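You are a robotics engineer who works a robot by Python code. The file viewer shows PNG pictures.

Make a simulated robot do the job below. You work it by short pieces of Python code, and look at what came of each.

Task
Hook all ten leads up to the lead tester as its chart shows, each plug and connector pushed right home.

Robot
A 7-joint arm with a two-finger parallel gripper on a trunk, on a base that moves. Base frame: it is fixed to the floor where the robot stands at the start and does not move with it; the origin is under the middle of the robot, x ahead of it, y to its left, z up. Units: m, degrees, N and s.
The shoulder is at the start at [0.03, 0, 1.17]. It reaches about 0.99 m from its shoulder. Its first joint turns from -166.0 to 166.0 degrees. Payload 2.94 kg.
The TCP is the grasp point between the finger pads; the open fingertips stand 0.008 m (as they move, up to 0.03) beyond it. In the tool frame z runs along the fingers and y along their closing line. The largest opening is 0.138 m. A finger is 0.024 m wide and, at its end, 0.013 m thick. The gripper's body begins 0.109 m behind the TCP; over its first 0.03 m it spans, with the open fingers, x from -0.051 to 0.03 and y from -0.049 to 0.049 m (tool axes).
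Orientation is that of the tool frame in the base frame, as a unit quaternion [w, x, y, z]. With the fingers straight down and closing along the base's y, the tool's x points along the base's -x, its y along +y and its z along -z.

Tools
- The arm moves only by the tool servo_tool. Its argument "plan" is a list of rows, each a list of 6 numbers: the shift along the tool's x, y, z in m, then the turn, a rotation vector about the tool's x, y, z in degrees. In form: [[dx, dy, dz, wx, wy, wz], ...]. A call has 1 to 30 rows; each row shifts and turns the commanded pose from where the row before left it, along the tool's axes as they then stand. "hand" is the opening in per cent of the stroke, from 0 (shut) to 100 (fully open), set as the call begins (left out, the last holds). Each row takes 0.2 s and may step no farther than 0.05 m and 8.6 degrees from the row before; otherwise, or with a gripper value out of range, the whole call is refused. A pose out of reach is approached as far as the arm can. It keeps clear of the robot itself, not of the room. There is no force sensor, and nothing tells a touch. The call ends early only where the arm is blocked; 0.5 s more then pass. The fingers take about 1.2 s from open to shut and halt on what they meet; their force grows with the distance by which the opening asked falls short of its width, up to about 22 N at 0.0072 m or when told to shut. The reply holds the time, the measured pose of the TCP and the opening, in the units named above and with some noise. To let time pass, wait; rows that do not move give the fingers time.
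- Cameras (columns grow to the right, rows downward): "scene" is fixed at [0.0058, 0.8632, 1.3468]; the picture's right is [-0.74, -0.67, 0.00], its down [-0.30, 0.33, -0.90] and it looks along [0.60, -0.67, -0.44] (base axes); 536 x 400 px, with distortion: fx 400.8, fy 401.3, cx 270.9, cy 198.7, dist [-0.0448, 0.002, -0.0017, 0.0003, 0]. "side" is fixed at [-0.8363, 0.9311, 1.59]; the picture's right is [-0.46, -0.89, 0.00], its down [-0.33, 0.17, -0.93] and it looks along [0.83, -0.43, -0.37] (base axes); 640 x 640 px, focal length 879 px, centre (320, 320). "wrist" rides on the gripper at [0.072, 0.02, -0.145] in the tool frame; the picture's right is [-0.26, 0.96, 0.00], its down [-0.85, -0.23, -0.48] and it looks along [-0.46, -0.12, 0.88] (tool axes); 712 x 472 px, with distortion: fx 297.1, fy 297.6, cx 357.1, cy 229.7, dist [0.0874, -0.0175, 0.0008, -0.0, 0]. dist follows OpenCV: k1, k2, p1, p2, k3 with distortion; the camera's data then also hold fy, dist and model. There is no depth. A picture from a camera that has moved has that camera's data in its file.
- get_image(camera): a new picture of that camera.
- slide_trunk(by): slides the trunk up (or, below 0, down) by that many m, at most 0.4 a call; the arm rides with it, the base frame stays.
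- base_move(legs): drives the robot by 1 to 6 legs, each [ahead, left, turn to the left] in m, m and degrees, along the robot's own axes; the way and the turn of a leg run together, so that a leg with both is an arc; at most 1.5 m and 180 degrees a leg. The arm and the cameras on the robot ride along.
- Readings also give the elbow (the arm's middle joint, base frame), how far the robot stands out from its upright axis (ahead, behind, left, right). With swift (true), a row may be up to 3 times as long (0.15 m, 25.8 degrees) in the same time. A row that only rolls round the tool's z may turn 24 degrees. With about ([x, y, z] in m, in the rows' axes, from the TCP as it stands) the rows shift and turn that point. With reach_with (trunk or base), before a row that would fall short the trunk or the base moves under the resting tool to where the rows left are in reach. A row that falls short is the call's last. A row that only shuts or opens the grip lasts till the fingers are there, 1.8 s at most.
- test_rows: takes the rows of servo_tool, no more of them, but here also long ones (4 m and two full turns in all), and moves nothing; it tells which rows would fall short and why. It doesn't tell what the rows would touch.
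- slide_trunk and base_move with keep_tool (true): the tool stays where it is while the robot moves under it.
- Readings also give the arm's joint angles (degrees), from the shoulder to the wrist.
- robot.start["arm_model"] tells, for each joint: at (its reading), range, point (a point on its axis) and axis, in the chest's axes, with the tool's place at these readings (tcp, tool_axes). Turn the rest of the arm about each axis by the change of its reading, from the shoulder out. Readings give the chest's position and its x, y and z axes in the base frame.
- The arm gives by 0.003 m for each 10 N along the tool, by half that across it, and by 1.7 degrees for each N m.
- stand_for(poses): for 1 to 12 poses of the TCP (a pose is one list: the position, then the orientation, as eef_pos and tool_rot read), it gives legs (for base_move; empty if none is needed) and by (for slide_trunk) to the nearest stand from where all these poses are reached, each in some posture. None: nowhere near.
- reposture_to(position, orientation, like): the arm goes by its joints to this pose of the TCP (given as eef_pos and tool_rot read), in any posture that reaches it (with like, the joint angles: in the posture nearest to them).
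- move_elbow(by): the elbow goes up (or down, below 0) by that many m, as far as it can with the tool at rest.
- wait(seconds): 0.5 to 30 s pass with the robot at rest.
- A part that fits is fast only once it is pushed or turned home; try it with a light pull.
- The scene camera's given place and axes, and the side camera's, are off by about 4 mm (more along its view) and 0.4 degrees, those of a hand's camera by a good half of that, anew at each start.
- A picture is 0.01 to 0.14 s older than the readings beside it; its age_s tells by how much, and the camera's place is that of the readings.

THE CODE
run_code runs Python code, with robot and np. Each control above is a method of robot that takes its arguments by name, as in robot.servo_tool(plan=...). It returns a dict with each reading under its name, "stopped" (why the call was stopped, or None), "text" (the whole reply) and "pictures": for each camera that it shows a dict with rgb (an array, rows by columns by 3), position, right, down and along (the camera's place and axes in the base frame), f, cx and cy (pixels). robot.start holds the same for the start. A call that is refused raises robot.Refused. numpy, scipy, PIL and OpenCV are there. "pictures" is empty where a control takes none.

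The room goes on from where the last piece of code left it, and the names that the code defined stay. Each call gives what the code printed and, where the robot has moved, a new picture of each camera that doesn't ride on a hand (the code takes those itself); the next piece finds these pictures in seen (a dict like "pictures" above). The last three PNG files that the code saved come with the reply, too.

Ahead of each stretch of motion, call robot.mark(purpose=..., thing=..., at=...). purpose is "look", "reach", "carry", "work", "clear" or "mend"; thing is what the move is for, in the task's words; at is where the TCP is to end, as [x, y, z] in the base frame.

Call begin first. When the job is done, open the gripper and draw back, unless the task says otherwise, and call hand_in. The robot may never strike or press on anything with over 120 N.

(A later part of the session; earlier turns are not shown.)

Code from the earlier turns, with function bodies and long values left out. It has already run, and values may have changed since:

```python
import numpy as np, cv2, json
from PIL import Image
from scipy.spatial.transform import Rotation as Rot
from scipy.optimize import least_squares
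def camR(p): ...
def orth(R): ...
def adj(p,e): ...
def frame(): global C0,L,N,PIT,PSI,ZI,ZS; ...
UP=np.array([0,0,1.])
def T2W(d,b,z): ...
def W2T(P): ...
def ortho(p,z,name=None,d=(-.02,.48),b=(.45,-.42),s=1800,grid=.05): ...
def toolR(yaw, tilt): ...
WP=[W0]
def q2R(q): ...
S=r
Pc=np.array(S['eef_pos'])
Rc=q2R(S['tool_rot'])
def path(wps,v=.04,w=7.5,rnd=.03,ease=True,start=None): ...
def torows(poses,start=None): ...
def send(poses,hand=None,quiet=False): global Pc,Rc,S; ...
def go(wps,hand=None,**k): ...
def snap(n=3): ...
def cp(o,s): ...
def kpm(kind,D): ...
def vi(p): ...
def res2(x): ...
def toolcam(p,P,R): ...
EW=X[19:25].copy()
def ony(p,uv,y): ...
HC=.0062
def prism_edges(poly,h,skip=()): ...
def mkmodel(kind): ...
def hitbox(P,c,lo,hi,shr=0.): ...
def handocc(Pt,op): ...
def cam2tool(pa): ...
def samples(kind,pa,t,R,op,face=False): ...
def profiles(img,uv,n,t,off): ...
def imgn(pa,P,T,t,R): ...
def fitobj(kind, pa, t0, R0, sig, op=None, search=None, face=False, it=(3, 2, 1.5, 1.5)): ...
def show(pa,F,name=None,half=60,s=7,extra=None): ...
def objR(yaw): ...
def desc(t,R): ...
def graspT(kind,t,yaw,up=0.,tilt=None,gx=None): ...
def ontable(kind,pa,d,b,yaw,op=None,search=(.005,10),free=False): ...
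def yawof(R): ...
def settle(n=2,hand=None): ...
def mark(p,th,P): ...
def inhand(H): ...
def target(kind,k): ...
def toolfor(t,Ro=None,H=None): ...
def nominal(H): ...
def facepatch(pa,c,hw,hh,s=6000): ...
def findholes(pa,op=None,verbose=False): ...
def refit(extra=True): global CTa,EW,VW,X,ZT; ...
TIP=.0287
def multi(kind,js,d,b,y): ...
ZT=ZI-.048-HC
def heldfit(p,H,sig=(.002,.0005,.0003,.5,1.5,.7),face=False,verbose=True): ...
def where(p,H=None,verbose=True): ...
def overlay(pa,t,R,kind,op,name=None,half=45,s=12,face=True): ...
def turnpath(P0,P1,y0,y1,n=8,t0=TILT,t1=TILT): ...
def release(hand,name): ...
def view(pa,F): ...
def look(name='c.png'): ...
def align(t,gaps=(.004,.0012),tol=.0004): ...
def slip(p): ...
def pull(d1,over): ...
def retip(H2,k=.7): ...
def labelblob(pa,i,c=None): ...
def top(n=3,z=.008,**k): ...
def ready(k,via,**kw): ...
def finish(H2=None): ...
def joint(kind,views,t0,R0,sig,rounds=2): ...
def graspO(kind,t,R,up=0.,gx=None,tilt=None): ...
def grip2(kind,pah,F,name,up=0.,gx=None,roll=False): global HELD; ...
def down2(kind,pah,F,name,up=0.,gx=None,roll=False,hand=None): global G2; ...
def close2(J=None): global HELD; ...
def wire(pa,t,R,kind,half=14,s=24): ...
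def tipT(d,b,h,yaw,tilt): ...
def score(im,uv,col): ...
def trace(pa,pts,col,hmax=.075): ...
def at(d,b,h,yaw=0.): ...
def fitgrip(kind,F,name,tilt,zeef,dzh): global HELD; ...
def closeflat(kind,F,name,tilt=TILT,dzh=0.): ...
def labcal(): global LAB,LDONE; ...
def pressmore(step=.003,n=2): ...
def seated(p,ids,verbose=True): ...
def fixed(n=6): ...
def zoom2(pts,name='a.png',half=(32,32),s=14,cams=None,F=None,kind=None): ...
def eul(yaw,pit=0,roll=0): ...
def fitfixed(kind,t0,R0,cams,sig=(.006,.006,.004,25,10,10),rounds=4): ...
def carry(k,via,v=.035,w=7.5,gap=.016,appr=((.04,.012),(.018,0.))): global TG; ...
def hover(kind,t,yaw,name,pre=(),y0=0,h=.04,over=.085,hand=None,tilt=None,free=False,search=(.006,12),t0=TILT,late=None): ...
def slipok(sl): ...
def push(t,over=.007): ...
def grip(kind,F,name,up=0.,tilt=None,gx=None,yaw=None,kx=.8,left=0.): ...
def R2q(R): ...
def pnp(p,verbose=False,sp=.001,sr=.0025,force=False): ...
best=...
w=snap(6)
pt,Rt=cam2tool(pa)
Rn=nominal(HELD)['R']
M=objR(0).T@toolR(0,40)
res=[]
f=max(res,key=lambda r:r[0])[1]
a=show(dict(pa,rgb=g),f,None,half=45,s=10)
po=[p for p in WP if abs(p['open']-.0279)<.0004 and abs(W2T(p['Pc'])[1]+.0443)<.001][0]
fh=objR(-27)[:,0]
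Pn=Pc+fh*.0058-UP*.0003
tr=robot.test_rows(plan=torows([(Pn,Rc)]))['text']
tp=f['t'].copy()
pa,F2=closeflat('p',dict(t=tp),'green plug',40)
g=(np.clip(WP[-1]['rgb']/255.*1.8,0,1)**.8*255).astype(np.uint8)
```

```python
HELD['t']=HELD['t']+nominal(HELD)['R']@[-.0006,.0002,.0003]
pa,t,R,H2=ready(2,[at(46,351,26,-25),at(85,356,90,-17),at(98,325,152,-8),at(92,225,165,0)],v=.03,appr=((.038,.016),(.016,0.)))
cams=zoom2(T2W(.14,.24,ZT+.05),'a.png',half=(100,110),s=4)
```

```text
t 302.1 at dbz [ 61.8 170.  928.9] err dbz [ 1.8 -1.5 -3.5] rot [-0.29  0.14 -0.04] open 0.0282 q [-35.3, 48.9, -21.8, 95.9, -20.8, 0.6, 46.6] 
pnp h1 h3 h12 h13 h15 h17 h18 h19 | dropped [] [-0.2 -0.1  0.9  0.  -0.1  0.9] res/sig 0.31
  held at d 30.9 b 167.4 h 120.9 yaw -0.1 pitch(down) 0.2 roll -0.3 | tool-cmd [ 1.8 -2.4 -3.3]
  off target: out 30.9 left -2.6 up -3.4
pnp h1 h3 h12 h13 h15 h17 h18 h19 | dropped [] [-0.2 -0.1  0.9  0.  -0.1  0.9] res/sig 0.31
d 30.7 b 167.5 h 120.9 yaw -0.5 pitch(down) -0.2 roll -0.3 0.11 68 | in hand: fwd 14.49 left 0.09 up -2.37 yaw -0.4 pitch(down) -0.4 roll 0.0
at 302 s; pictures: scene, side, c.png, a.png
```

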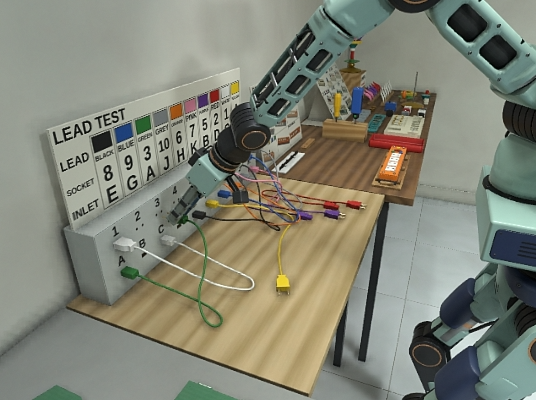

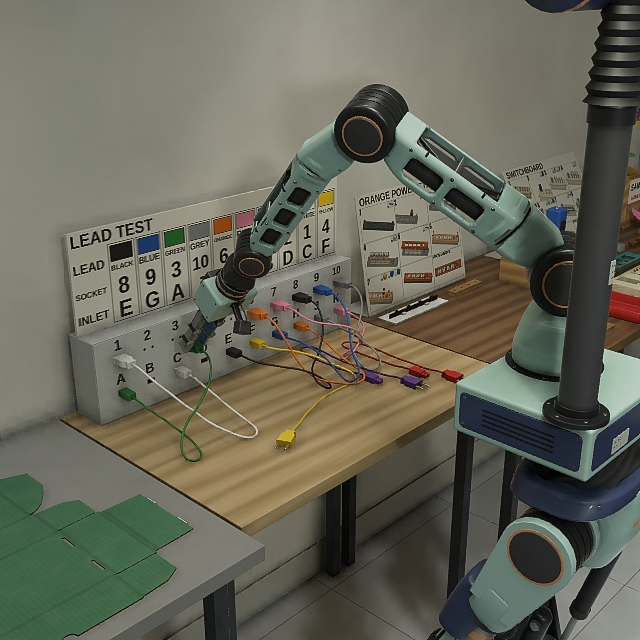

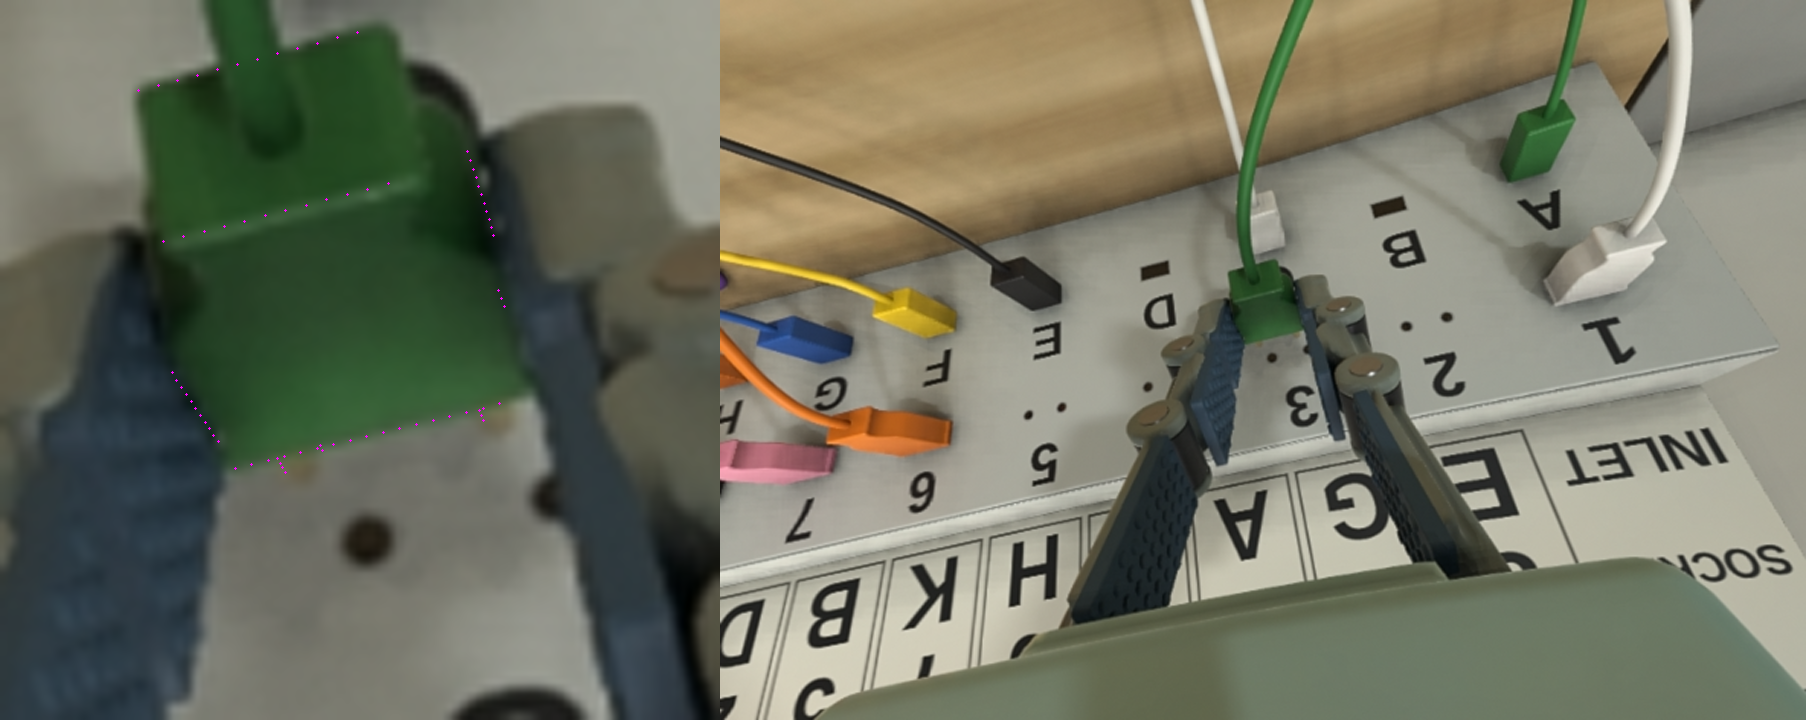

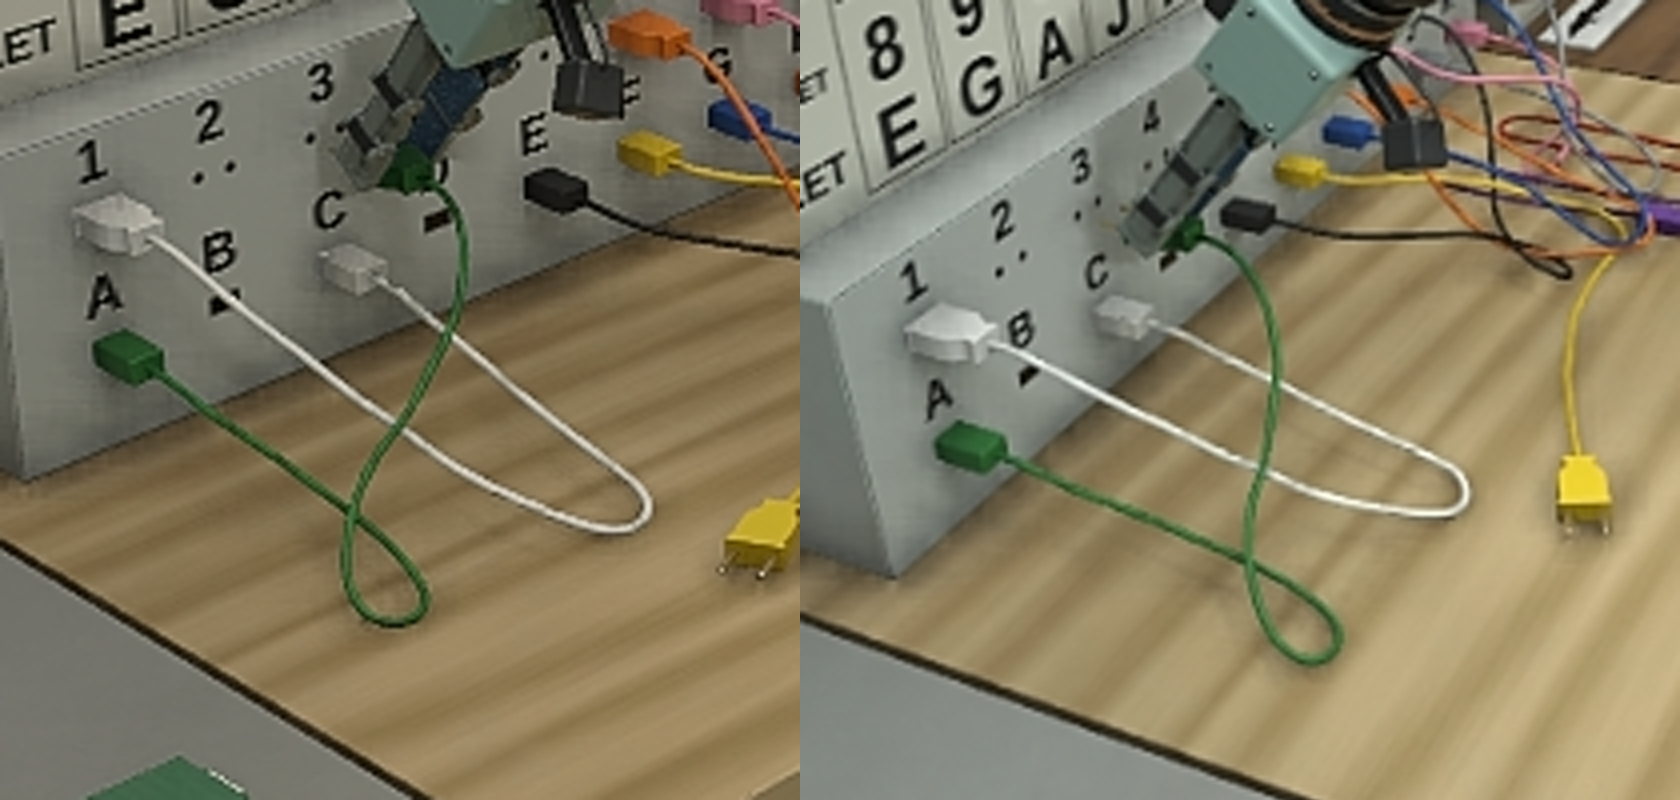

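```python
ok,t=finish(H2)
pa_,o=seated(WP[-1],[('c',0),('p',0),('c',4),('c',5),('p',5),('c',6)])
```

```text
in hand: fwd 14.49 left -0.00 up -2.37 yaw 0.0 pitch(down) 0.0 roll 0.0
pnp h1 h3 h12 h13 h17 h18 h19 | dropped [] [-0.6  1.4 -0.  -1.4 -0.9 -0. ] res/sig 0.41
  held at d 22.0 b 170.4 h 125.6 yaw -0.1 pitch(down) 0.2 roll -0.3 | tool-cmd [ 1.8 -2.  -1.9]
  off target: out 22.0 left 0.4 up 1.4
pnp h1 h3 h12 h13 h17 h18 h19 | dropped [] [-0.9 -1.4 -0.  -1.9 -0.1 -1.9] res/sig 0.29
  held at d 20.2 b 171.2 h 123.3 yaw -0.1 pitch(down) 0.2 roll -0.3 | tool-cmd [ 2.  -0.7 -2.9]
  off target: out 20.2 left 1.2 up -1.0
pnp h1 h3 h12 h13 h17 h18 h19 | dropped [] [ 0.2  0.4 -0.2  0.4  1.2  0.4] res/sig 0.35
  held at d 14.5 b 170.4 h 124.4 yaw -0.1 pitch(down) 0.3 roll -0.2 | tool-cmd [ 2.4 -0.3 -2.7]
  off target: out 14.5 left 0.4 up 0.1
  slip px [ 0.12 -0.04]
pnp h1 h3 h12 h13 h16 h17 h18 h19 | dropped [] [-0.5 -0.3  0.6 -1.   0.1 -0.3] res/sig 0.32
  held at d 0.1 b 170.1 h 124.0 yaw -0.4 pitch(down) 1.0 roll -0.2 | tool-cmd [ 8.7 -0.5 -2.6]
  off target: out 0.1 left 0.1 up -0.2
  slip px [-0.25 -0.69] lag 7.1
pnp h1 h3 h12 h13 h16 h17 h18 h19 | dropped [] [-0.6  0.1 -0.1 -0.3 -0.3  0.6] res/sig 0.43
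  held at d 0.1 b 170.1 h 123.9 yaw -0.2 pitch(down) 0.3 roll -0.0 | tool-cmd [-0.3 -0.7 -3.2]
  off target: out 0.1 left 0.1 up -0.4
  pull: moved -0.03 slip [-0.36 -0.65]
HOLDS
c 0 d 0.3 b 305.9 h 54.1 yaw 0.2 pitch(down) -0.8 roll -0.3 0.27 117
p 0 d -0.2 b 306.0 h 124.5 yaw 0.1 pitch(down) -0.5 roll 0.1 0.14 74
c 4 d 0.4 b 34.0 h 54.1 yaw 0.1 pitch(down) -0.2 roll 0.2 0.22 111
c 5 d 0.0 b -33.9 h 54.1 yaw 0.0 pitch(down) -0.3 roll -0.2 0.24 111
p 5 d -0.0 b -34.0 h 124.4 yaw -0.0 pitch(down) -0.3 roll -0.2 0.17 75
at 308 s; pictures: scene, side, c.png
```

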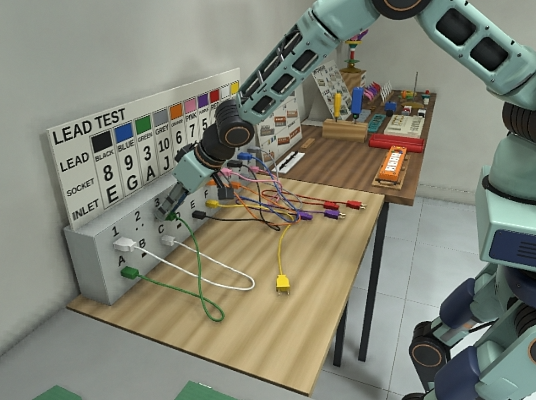

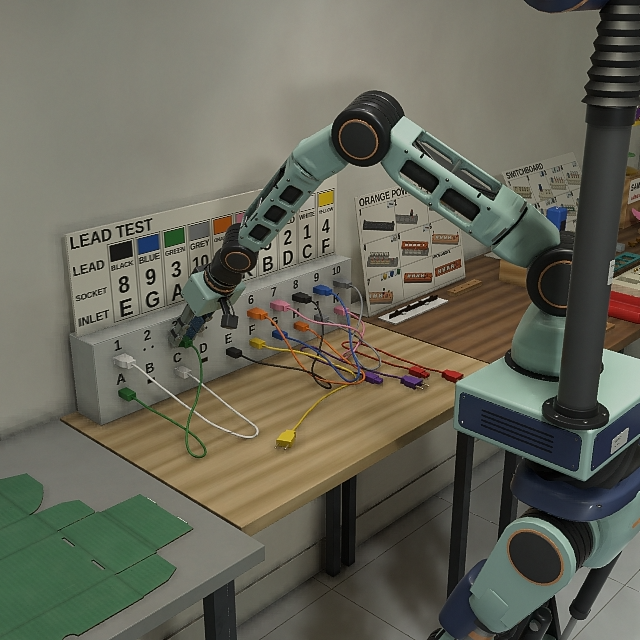

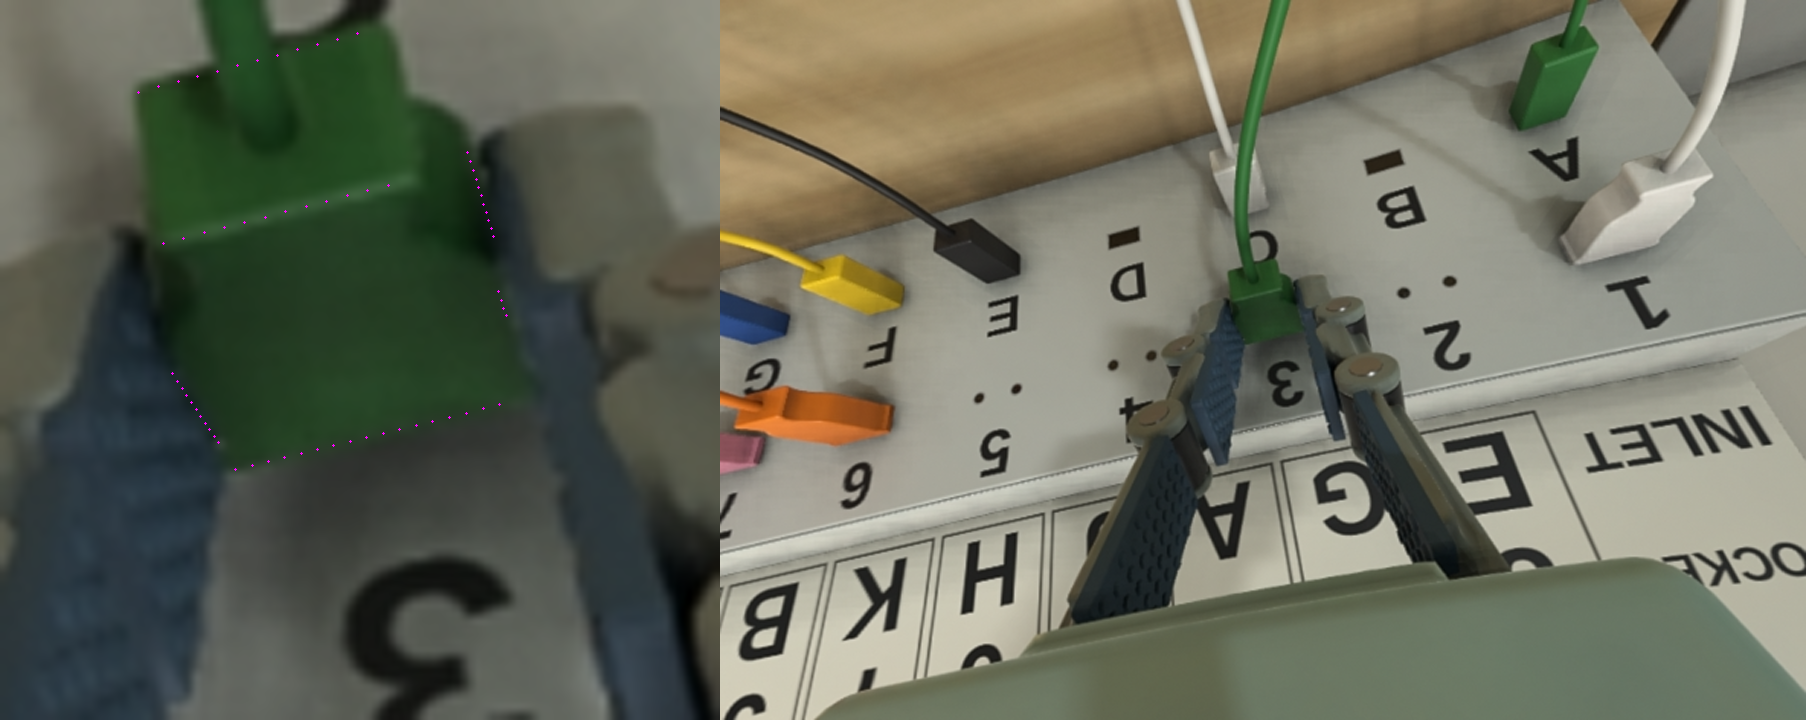

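```python
cams=fixed();E={}
for nm,k,d_,b_,y_ in[('purple p','p',.340,-.190,-178),('purple c','c',.262,-.148,-178),('red c','c',.314,-.238,-178),('red p','p',.384,-.273,-178),('yellow p','p',.305,.180,100)]:
    E[nm]=fitfixed(k,T2W(d_,b_,ZT+HC),eul(y_),cams,sig=(.006,.006,.001,4,4,8));print(nm,desc(E[nm]['t'],E[nm]['R']))
print([ (j['range']) for j in robot.start['arm_model']['joints']] if 'joints' in robot.start['arm_model'] else robot.start['arm_model'].keys())
pre=[(Pc-N*.008+UP*.025,Rc),(Pc-N*.04+UP*.06,toolR(0,34))]
for nm,k in[('purple p','p'),('purple c','c'),('red p','p'),('red c','c')]:
    for yw in(-178,150,165,182):
        G,RG=graspT(k,E[nm]['t'],yw);wps=pre+turnpath(pre[-1][0],G+UP*.12,0,yw,7,34,20)+[(G,RG)]
        print(nm,yw,robot.test_rows(plan=torows(wps))['text'][:150])
zoom2(T2W(.2,-.16,ZT+.03),'a.png',half=(100,90),s=5,cams=cams);None
```

```text
purple p d 339.8 b -191.7 h 7.7 yaw 179.7 pitch(down) -0.9 roll 4.0
purple c d 258.6 b -149.9 h 6.4 yaw 179.9 pitch(down) 0.5 roll 5.4
red c d 315.3 b -239.5 h 9.9 yaw 178.4 pitch(down) -0.6 roll 18.8
red p d 385.6 b -271.6 h 8.4 yaw -177.5 pitch(down) -1.4 roll 0.1
yellow p d 308.3 b 174.2 h 5.8 yaw 111.3 pitch(down) 0.6 roll -0.2
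dict_keys(['at', 'range', 'point', 'axis', 'slides', 'tcp', 'tool_axes'])
purple p -178 every row is in reach
purple p 150 every row is in reach
purple p 165 every row is in reach
purple p 182 every row is in reach
purple c -178 every row is in reach
purple c 150 every row is in reach
purple c 165 every row is in reach
purple c 182 every row is in reach
red p -178 every row is in reach
red p 150 every row is in reach
red p 165 every row is in reach
red p 182 every row is in reach
red c -178 every row is in reach
red c 150 every row is in reach
red c 165 every row is in reach
red c 182 every row is in reach
at 308 s; pictures: scene, side, a.png
```

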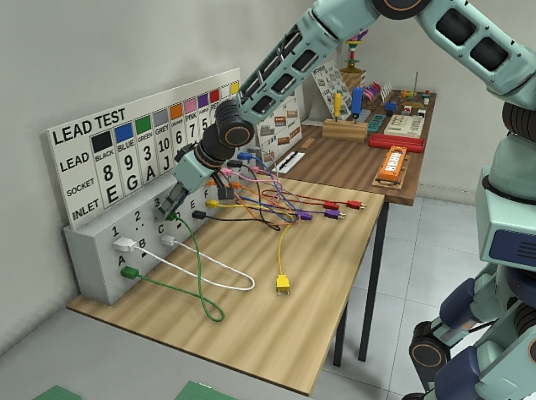

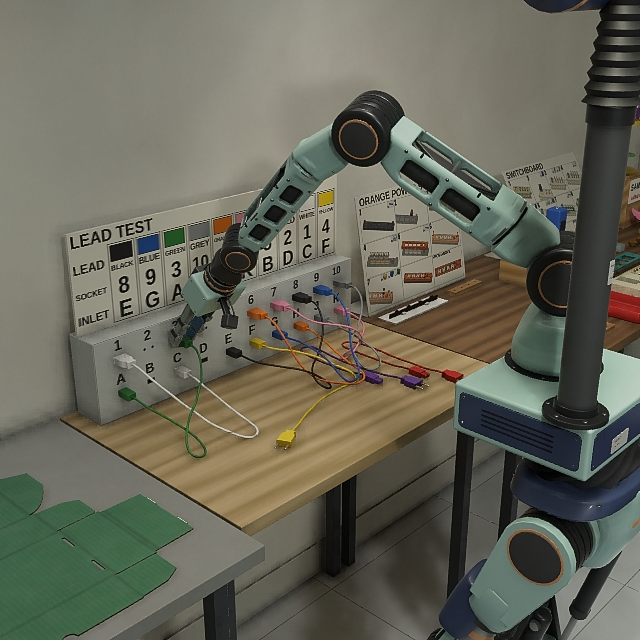

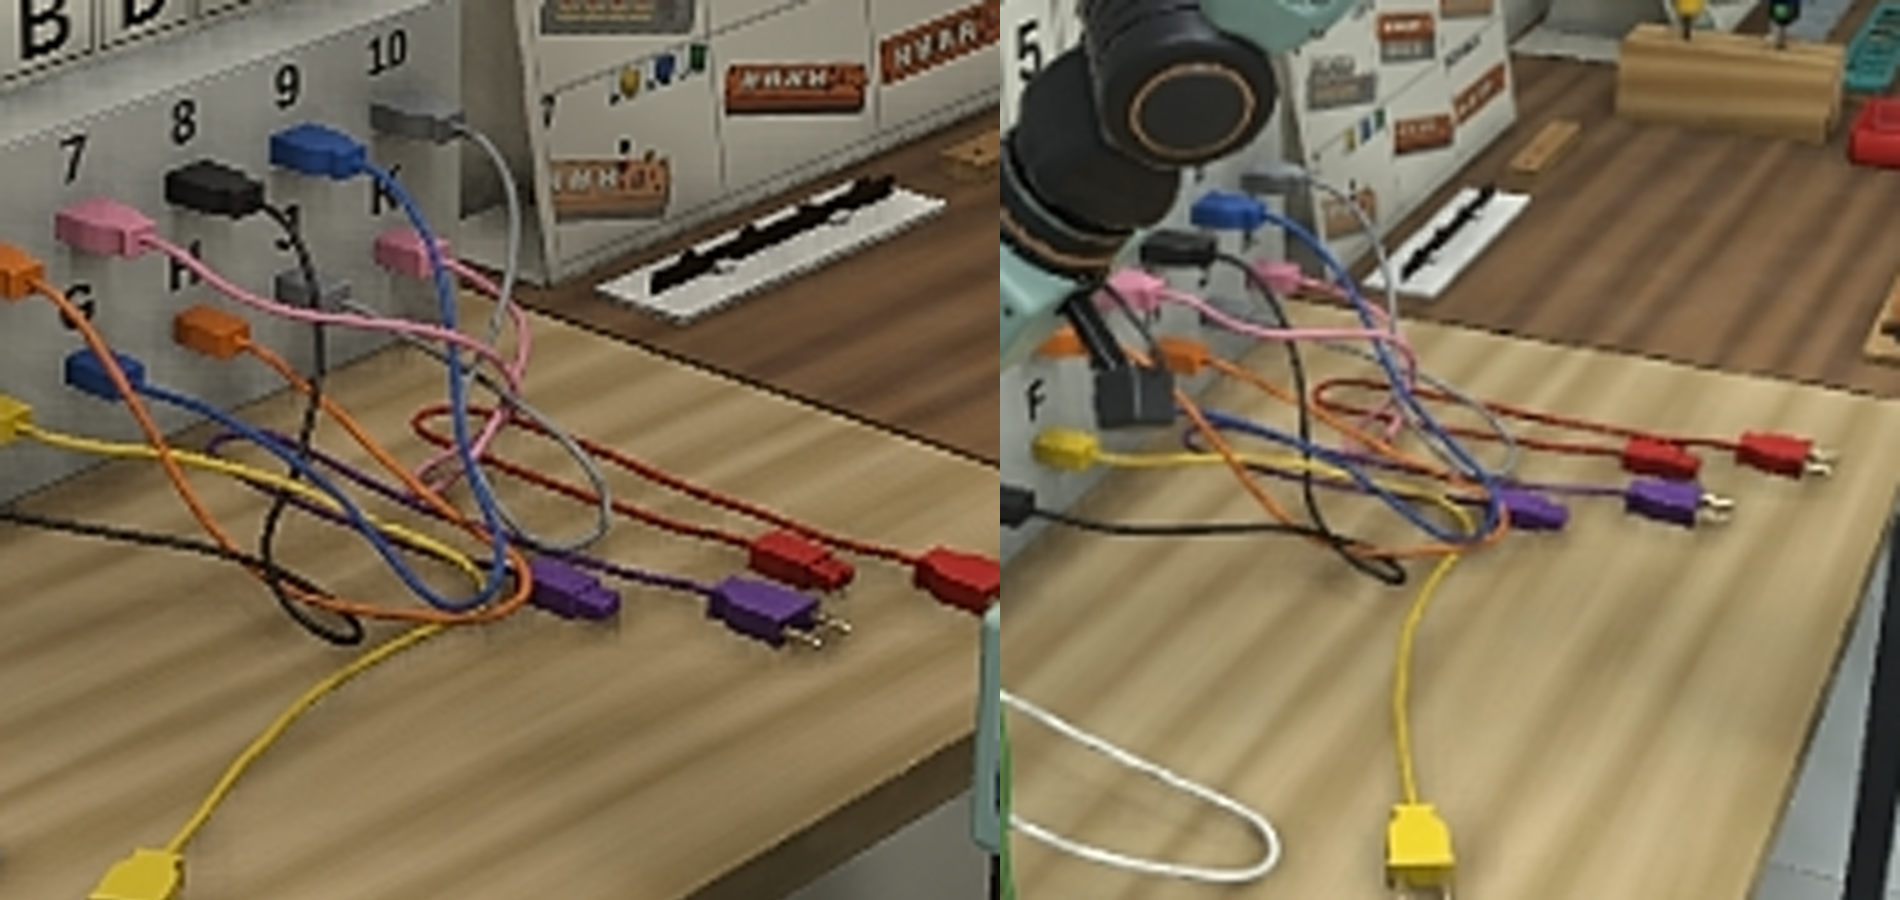

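```python
AM=robot.start['arm_model'];print(AM['range'],AM['slides']);print(S['text'])
def fk(q,ch=None):
    ch=ch or S;Cp=np.array(ch['chest position']);Cr=np.array(ch['chest axes']).T
    R=np.eye(3);p=np.zeros(3);pts=[]
    for i in range(7):
        a=np.array(AM['axis'][i],float);a/=np.linalg.norm(a);o=np.array(AM['point'][i]);Ri=Rot.from_rotvec(a*np.radians(q[i]-AM['at'][i])).as_matrix()
        pts.append(Cp+Cr@(p+R@o));p=p+R@(o-Ri@o);R=R@Ri
    return Cp+Cr@(p+R@np.array(AM['tcp'])),Cr@R@np.array(AM['tool_axes']).T,np.array(pts)
P_,R_,pts=fk(S['joint angles']);print(P_-S['eef_pos'],np.degrees(Rot.from_matrix(R_@q2R(S['tool_rot']).T).as_rotvec()))
rg=np.array(AM['range'],float)
def iktrack(poses,q0,lim=True):
    q=np.array(q0,float);out=[]
    for P,R in poses:
        def f(x):
            p,r,_=fk(x);return np.r_[(p-P)*1000,np.degrees(Rot.from_matrix(r@R.T).as_rotvec())*3,(x-q)*.02]
        s=least_squares(f,np.clip(q,rg[:,0]+.01,rg[:,1]-.01),bounds=(rg[:,0],rg[:,1]));q=s.x;out.append((q.copy(),np.abs(s.fun[:6]).max()))
    return out
for nm,k in[('purple p','p'),('red p','p')]:
  for yw in(180,-180):
    G,RG=graspT(k,E[nm]['t'],yw);wps=pre+turnpath(pre[-1][0],G+UP*.12,0,yw,7,34,20)+[(G,RG)]
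    o=iktrack(path(wps),S['joint angles']);print(nm,yw,o[-1][0].round(0),round(max(x[1] for x in o),2),'elbow',W2T(fk(o[-1][0])[2][3]).round(2))
```

```text
[[-164.0, 164.0], [-84.0, 118.0], [-147.0, 147.0], [2.0, 147.0], [-164.0, 164.0], [-115.0, 115.0], [-172.0, 172.0]] [False, False, False, False, False, False, False]
t: 307.6
eef_pos: [0.702, 0.4243, 0.9285]
tool_rot: [0.336, -0.152, 0.928, 0.054]
opening: 0.0276
joint angles: [-30.6, 50.9, -17.4, 88.9, -21.2, 4.6, 44.6]
elbow: [0.2996, 0.253, 1.3701]
joints allow a turn about the tool's z of: [210.0, -260.0]
trunk travel left (down, up): [-0.39, 0.064]
robot x, y, heading: [0.0711, 0.0207, 18.8]
stands out: [0.758, 0.283, 0.283, 0.283]
chest position: [0.0688, 0.0213, 1.1702]
chest axes: [[0.9469, 0.3217, -0.0008], [-0.3217, 0.9469, -0.0002], [0.0007, 0.0004, 1.0]]
[ 0.0001 -0.0007  0.0011] [0.1584 0.0112 0.1731]
purple p 180 [  57.   77.   59.   89.  -66.   79. -159.] 0.01 elbow [ 0.52 -0.29  1.23]
purple p -180 [ -8.  66. -41.  89.  36.  60. 135.] 0.0 elbow [0.39 0.02 1.29]
red p 180 [  68.   77.   59.   91.  -70.   79. -166.] 0.01 elbow [ 0.57 -0.32  1.24]
red p -180 [  1.  66. -42.  91.  35.  57. 126.] 0.0 elbow [ 0.39 -0.03  1.29]
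at 308 s; pictures: none, as the robot has not moved
```

```python
pre=release(26,'green plug')
pre=[pre[0],(Pc-N*.045+UP*.06-L*.01,toolR(6,34))]
pa,F=hover('p',T2W(.340,-.191,ZT+HC),180,'purple plug',pre,y0=6,hand=26,over=.12,t0=34,search=(.006,8));print(S['text'])
```

```text
t 314.3 at dbz [ 314.7 -191.   852.4] err dbz [-1.  -0.6  0.6] rot [-0.19  0.17  0.04] open 0.0357 q [59.5, 76.2, 65.0, 89.8, -66.7, 84.6, -158.1] 
purple plug d 337.7 b -188.7 h 6.1 yaw 179.1 pitch(down) 0.2 roll -0.1 0.37 113 holes 0
t: 314.5
eef_pos: [0.5545, -0.0099, 0.8533]
tool_rot: [0.029, 0.972, 0.16, -0.172]
opening: 0.0357
joint angles: [59.6, 76.1, 65.1, 89.9, -66.7, 84.5, -158.1]
elbow: [0.3834, -0.1762, 1.2423]
joints allow a turn about the tool's z of: [360.0, -10.0]
trunk travel left (down, up): [-0.39, 0.064]
robot x, y, heading: [0.0708, 0.0206, 18.8]
stands out: [0.599, 0.283, 0.283, 0.361]
chest position: [0.0685, 0.0225, 1.1695]
chest axes: [[0.9468, 0.3218, 0.0], [-0.3218, 0.9468, 0.0], [0.0, 0.0, 1.0]]
at 315 s; pictures: scene, side, a.png
```

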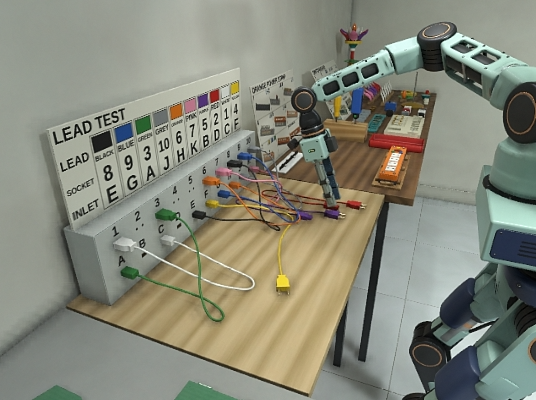

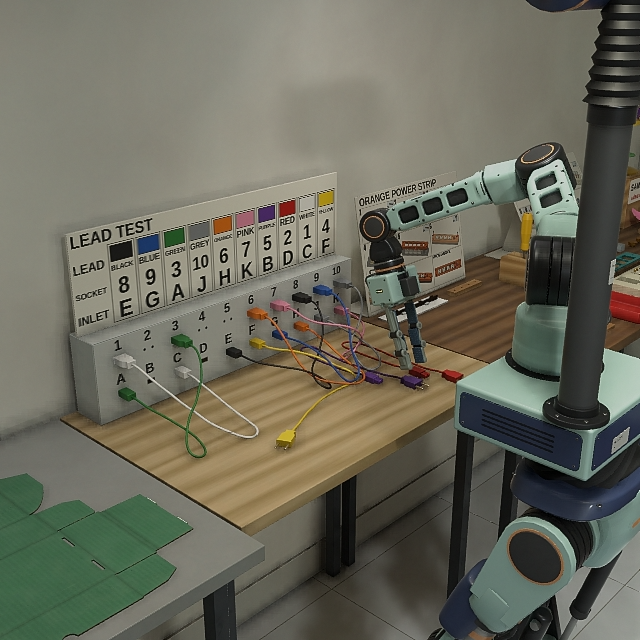

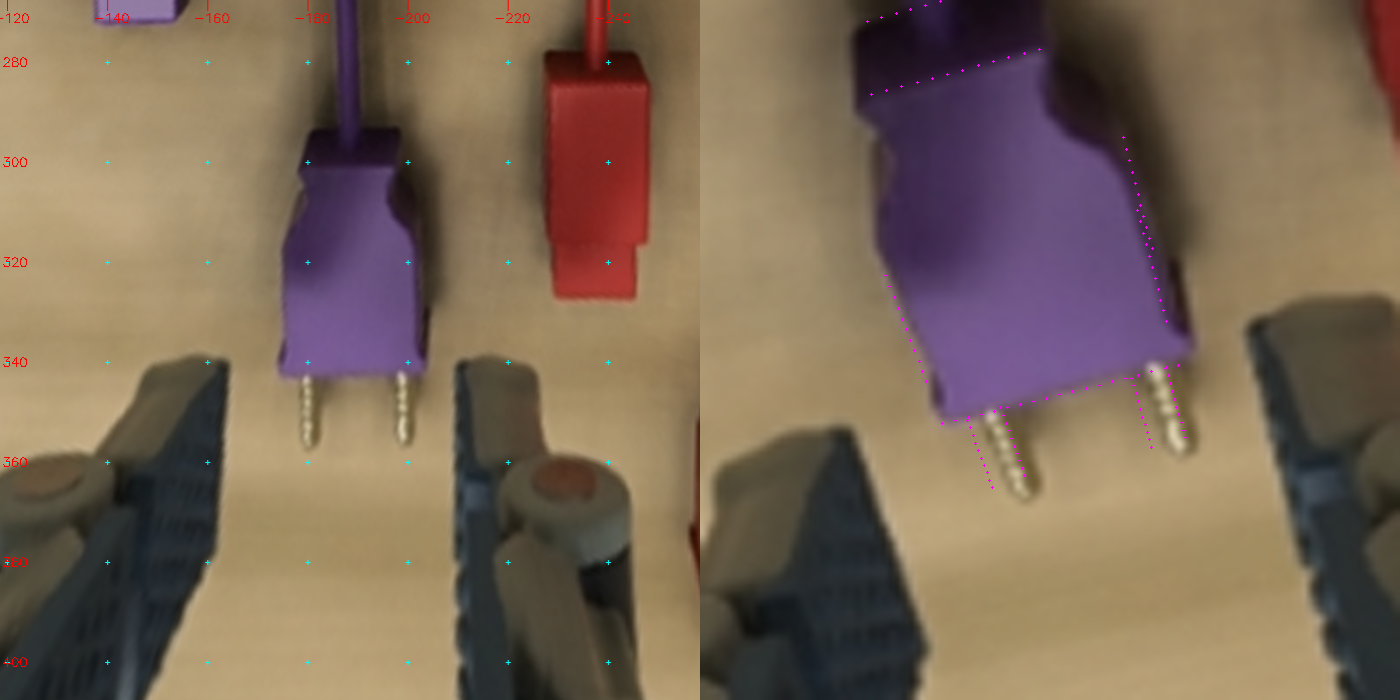

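```python
def bestflat(kind,pa,d,b,yaw,op,dd=(-.001,0,.001),db=(-.0015,-.0007,0,.0007,.0015),dy=(-1.5,0,1.5)):
    res=[]
    for x in dd:
        for y in db:
            for a in dy:
                f=fitobj(kind,pa,T2W(d+x,b+y,ZT+HC),objR(yaw+a),[.005,.005,.0002,.3,.3,8],op,it=(1.5,1.5));res.append(((f['w']*np.exp(-f['rr']**2/.5)).sum(),f))
    return max(res,key=lambda r:r[0])[1]
F=bestflat('p',pa,.3377,-.1897,180.5,S['opening'],dd=(0,));print(desc(F['t'],F['R']),F['rms']);view(pa,F)
pa,F2=grip('p',F,'purple plug',up=.0008)
```

```text
d 337.5 b -190.3 h 6.2 yaw -178.6 pitch(down) 0.3 roll -0.0 0.29
hover err [-2.187  -0.1752 -0.2154] 0
down: off [ 2.2 -0.2 -1.3]
t 316.3 at dbz [ 313.9 -189.5  813.4] err dbz [ 0.1 -1.2  0.4] rot [-0.17  0.21  0.15] open 0.0276 q [57.9, 79.1, 61.9, 88.8, -69.2, 81.5, -159.2] 
pnp  | dropped [] [0. 0. 0. 0. 0. 0.] res/sig -
z cam/eef/cmd [-0.2 -0.5  0. ] free-height fit [ 0.26 -0.01 -0.34  0.08  0.2   0.3 ]
gripped d 338.9 b -190.9 h 6.1 yaw -178.1 pitch(down) 0.4 roll 0.1 0.28 74 in hand: fwd 14.40 left 0.86 up 0.26 yaw 0.3 pitch(down) 0.7 roll 0.1
at 316 s; pictures: scene, side, a.png, b.png
```

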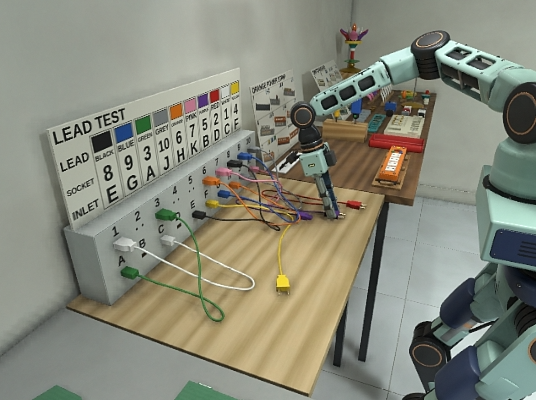

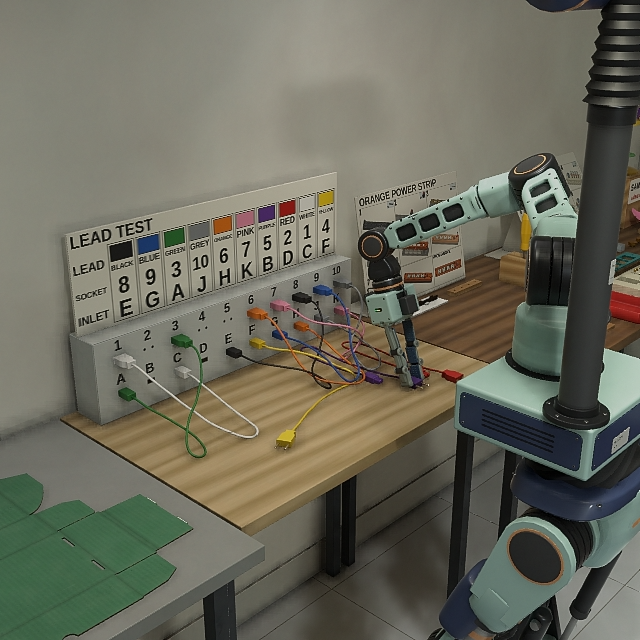

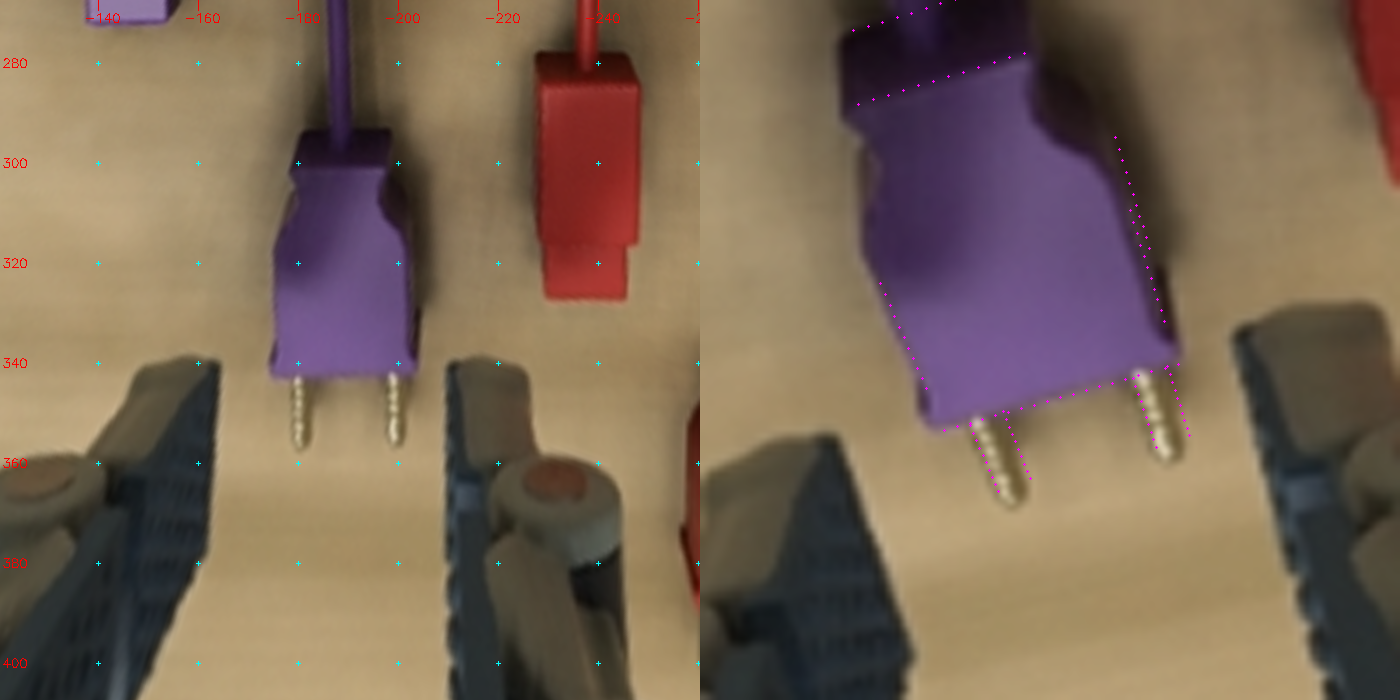

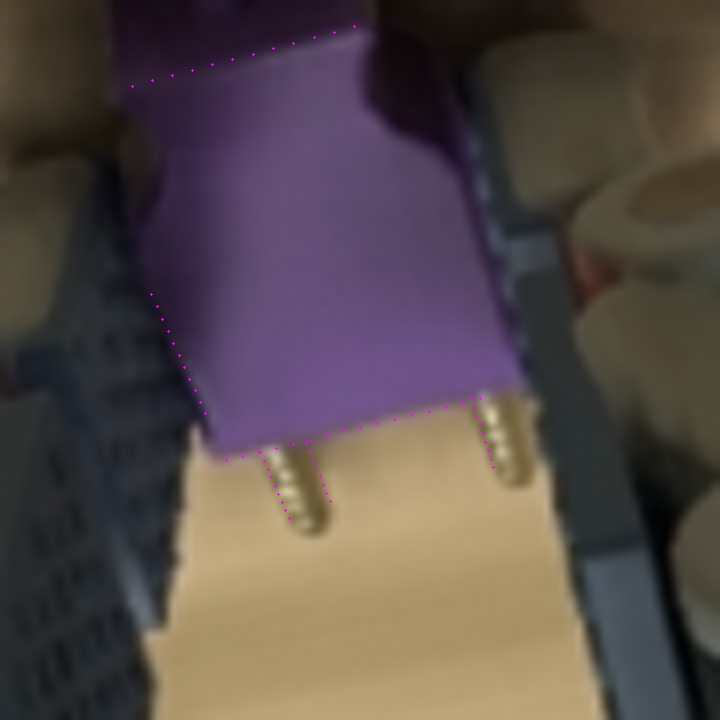

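```python
def avgpic(n=14):
    ps=[robot.get_image(camera='wrist')['pictures']['wrist'] for i in range(n)]
    pos=np.array([p['position'] for p in ps]);print('pos sd',(pos.std(0)*1000).round(2))
    p=dict(ps[-1]);p['rgb']=np.mean([q['rgb'].astype(float) for q in ps],0).round().astype(np.uint8);p['position']=pos.mean(0)
    Rm=orth(np.mean([camR(q) for q in ps],0));p['right'],p['down'],p['along']=Rm
    p.update(Pc=Pc.copy(),Rc=Rc.copy(),open=S['opening']);WP.append(p);return p
w=avgpic();zc=cam2tool(adj(w,EW))[0][2];print('tool z - cmd',(zc-Pc[2])*1000)
pa,F2=fitgrip('p',F2,'purple plug',20,zc,0.)
```

```text
pos sd [0. 0. 0.]
tool z - cmd -0.19356284551719227
pnp  | dropped [] [0. 0. 0. 0. 0. 0.] res/sig -
z cam/eef/cmd [-0.2 -0.2  0. ] free-height fit [ 0.08  0.02 -0.17  0.08  0.2   0.26]
gripped d 339.2 b -190.9 h 6.1 yaw -178.0 pitch(down) 0.4 roll 0.1 0.28 74 in hand: fwd 14.61 left 0.82 up 0.07 yaw 0.4 pitch(down) 0.7 roll 0.1
at 316 s; pictures: b.png
```

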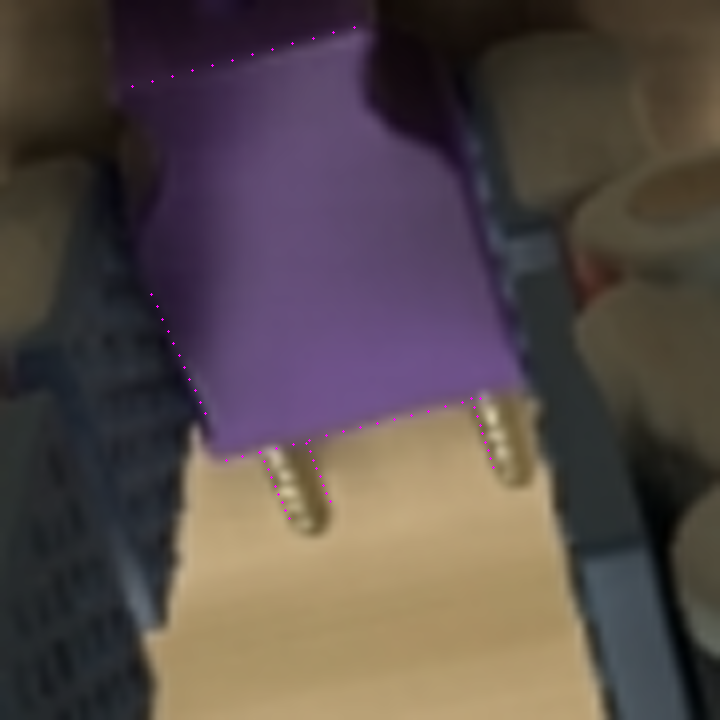

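```python
mark('carry','purple plug',toolfor(target('p',4))[0])
wps=[at(343,-186,45,176),at(338,-135,100,145),at(300,-55,145,100),at(235,5,165,60)]
tr=robot.test_rows(plan=torows(wps))['text'];assert 'every row' in tr,tr
go(wps,v=.03,rnd=.02)
cams=zoom2(T2W(.26,-.13,ZT+.04),'a.png',half=(110,100),s=4);ortho(cams[1],ZT+.008,'b.png',d=(-.02,.48),b=(.2,-.42));None
```

```text
t 320.4 at dbz [246.5 -16.6 972.2] err dbz [ 0.6  1.3 -0.8] rot [-0.11  0.21  0.15] open 0.028 q [59.9, 47.2, 64.2, 112.0, -36.9, 40.4, -40.5]
at 321 s; pictures: scene, side, a.png, b.png
```

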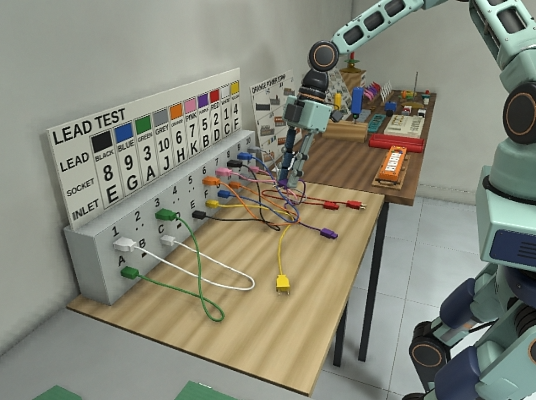

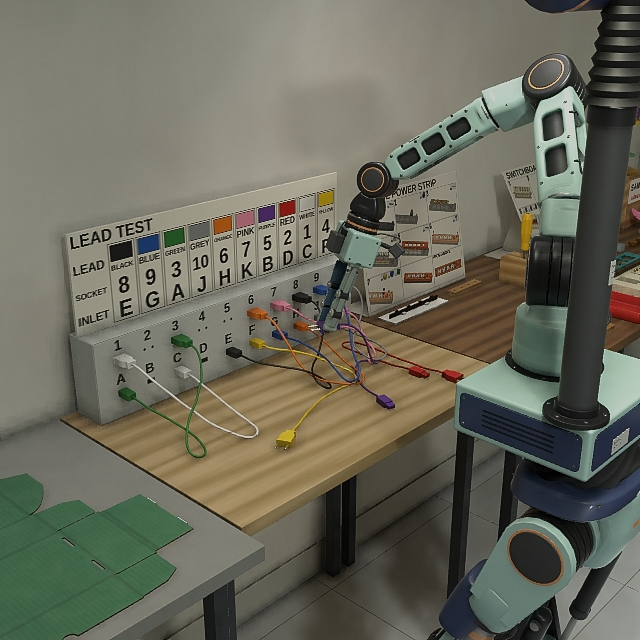

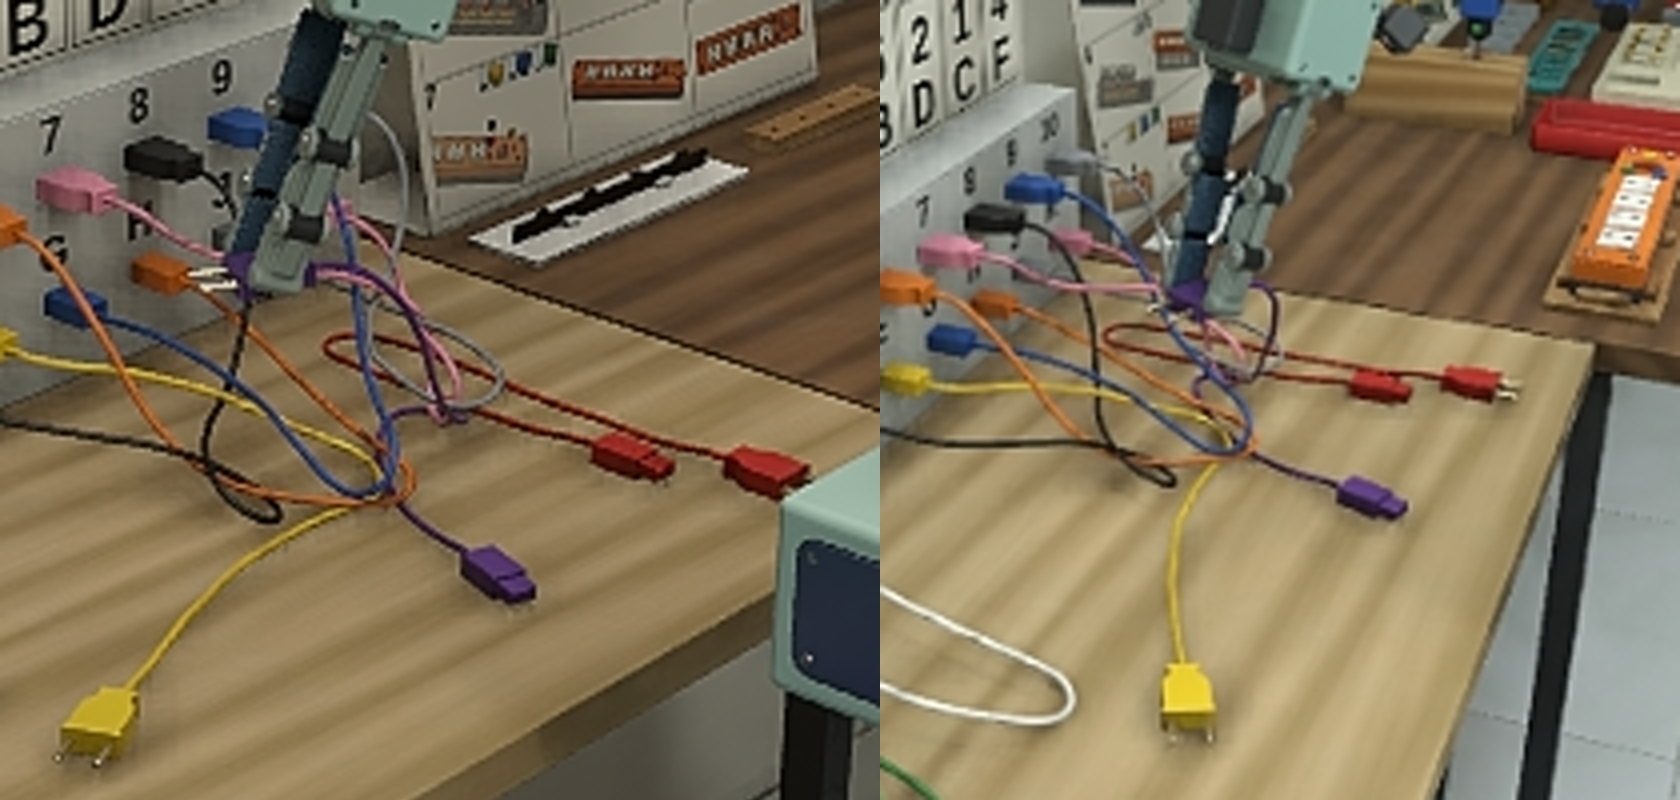

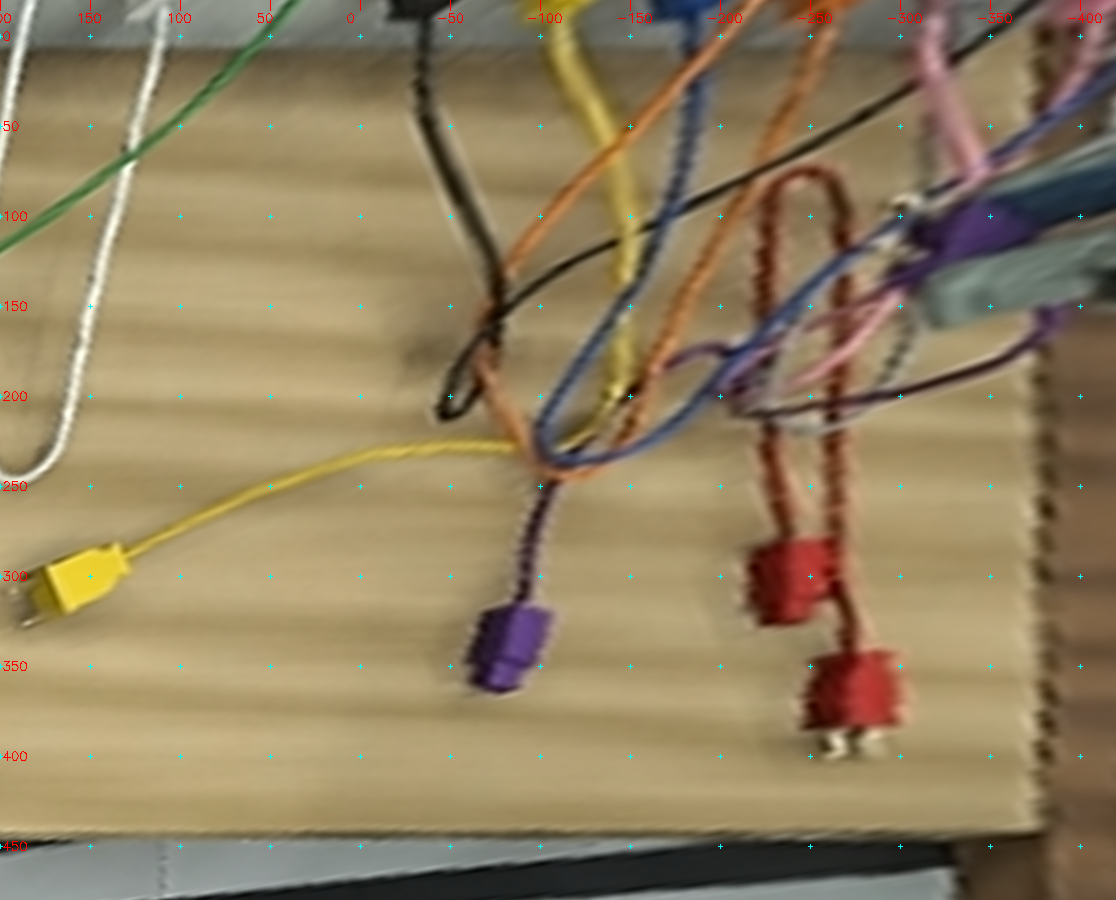

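```python
cams=fixed(10)
zoom2(T2W(.215,-.16,ZT+.06),'a.png',half=(42,38),s=11,cams=cams)
w=snap(3);Image.fromarray(cv2.resize(w['rgb'],(1424,944),interpolation=cv2.INTER_CUBIC)).save('b.png')
```

```text
at 321 s; pictures: a.png, b.png
```

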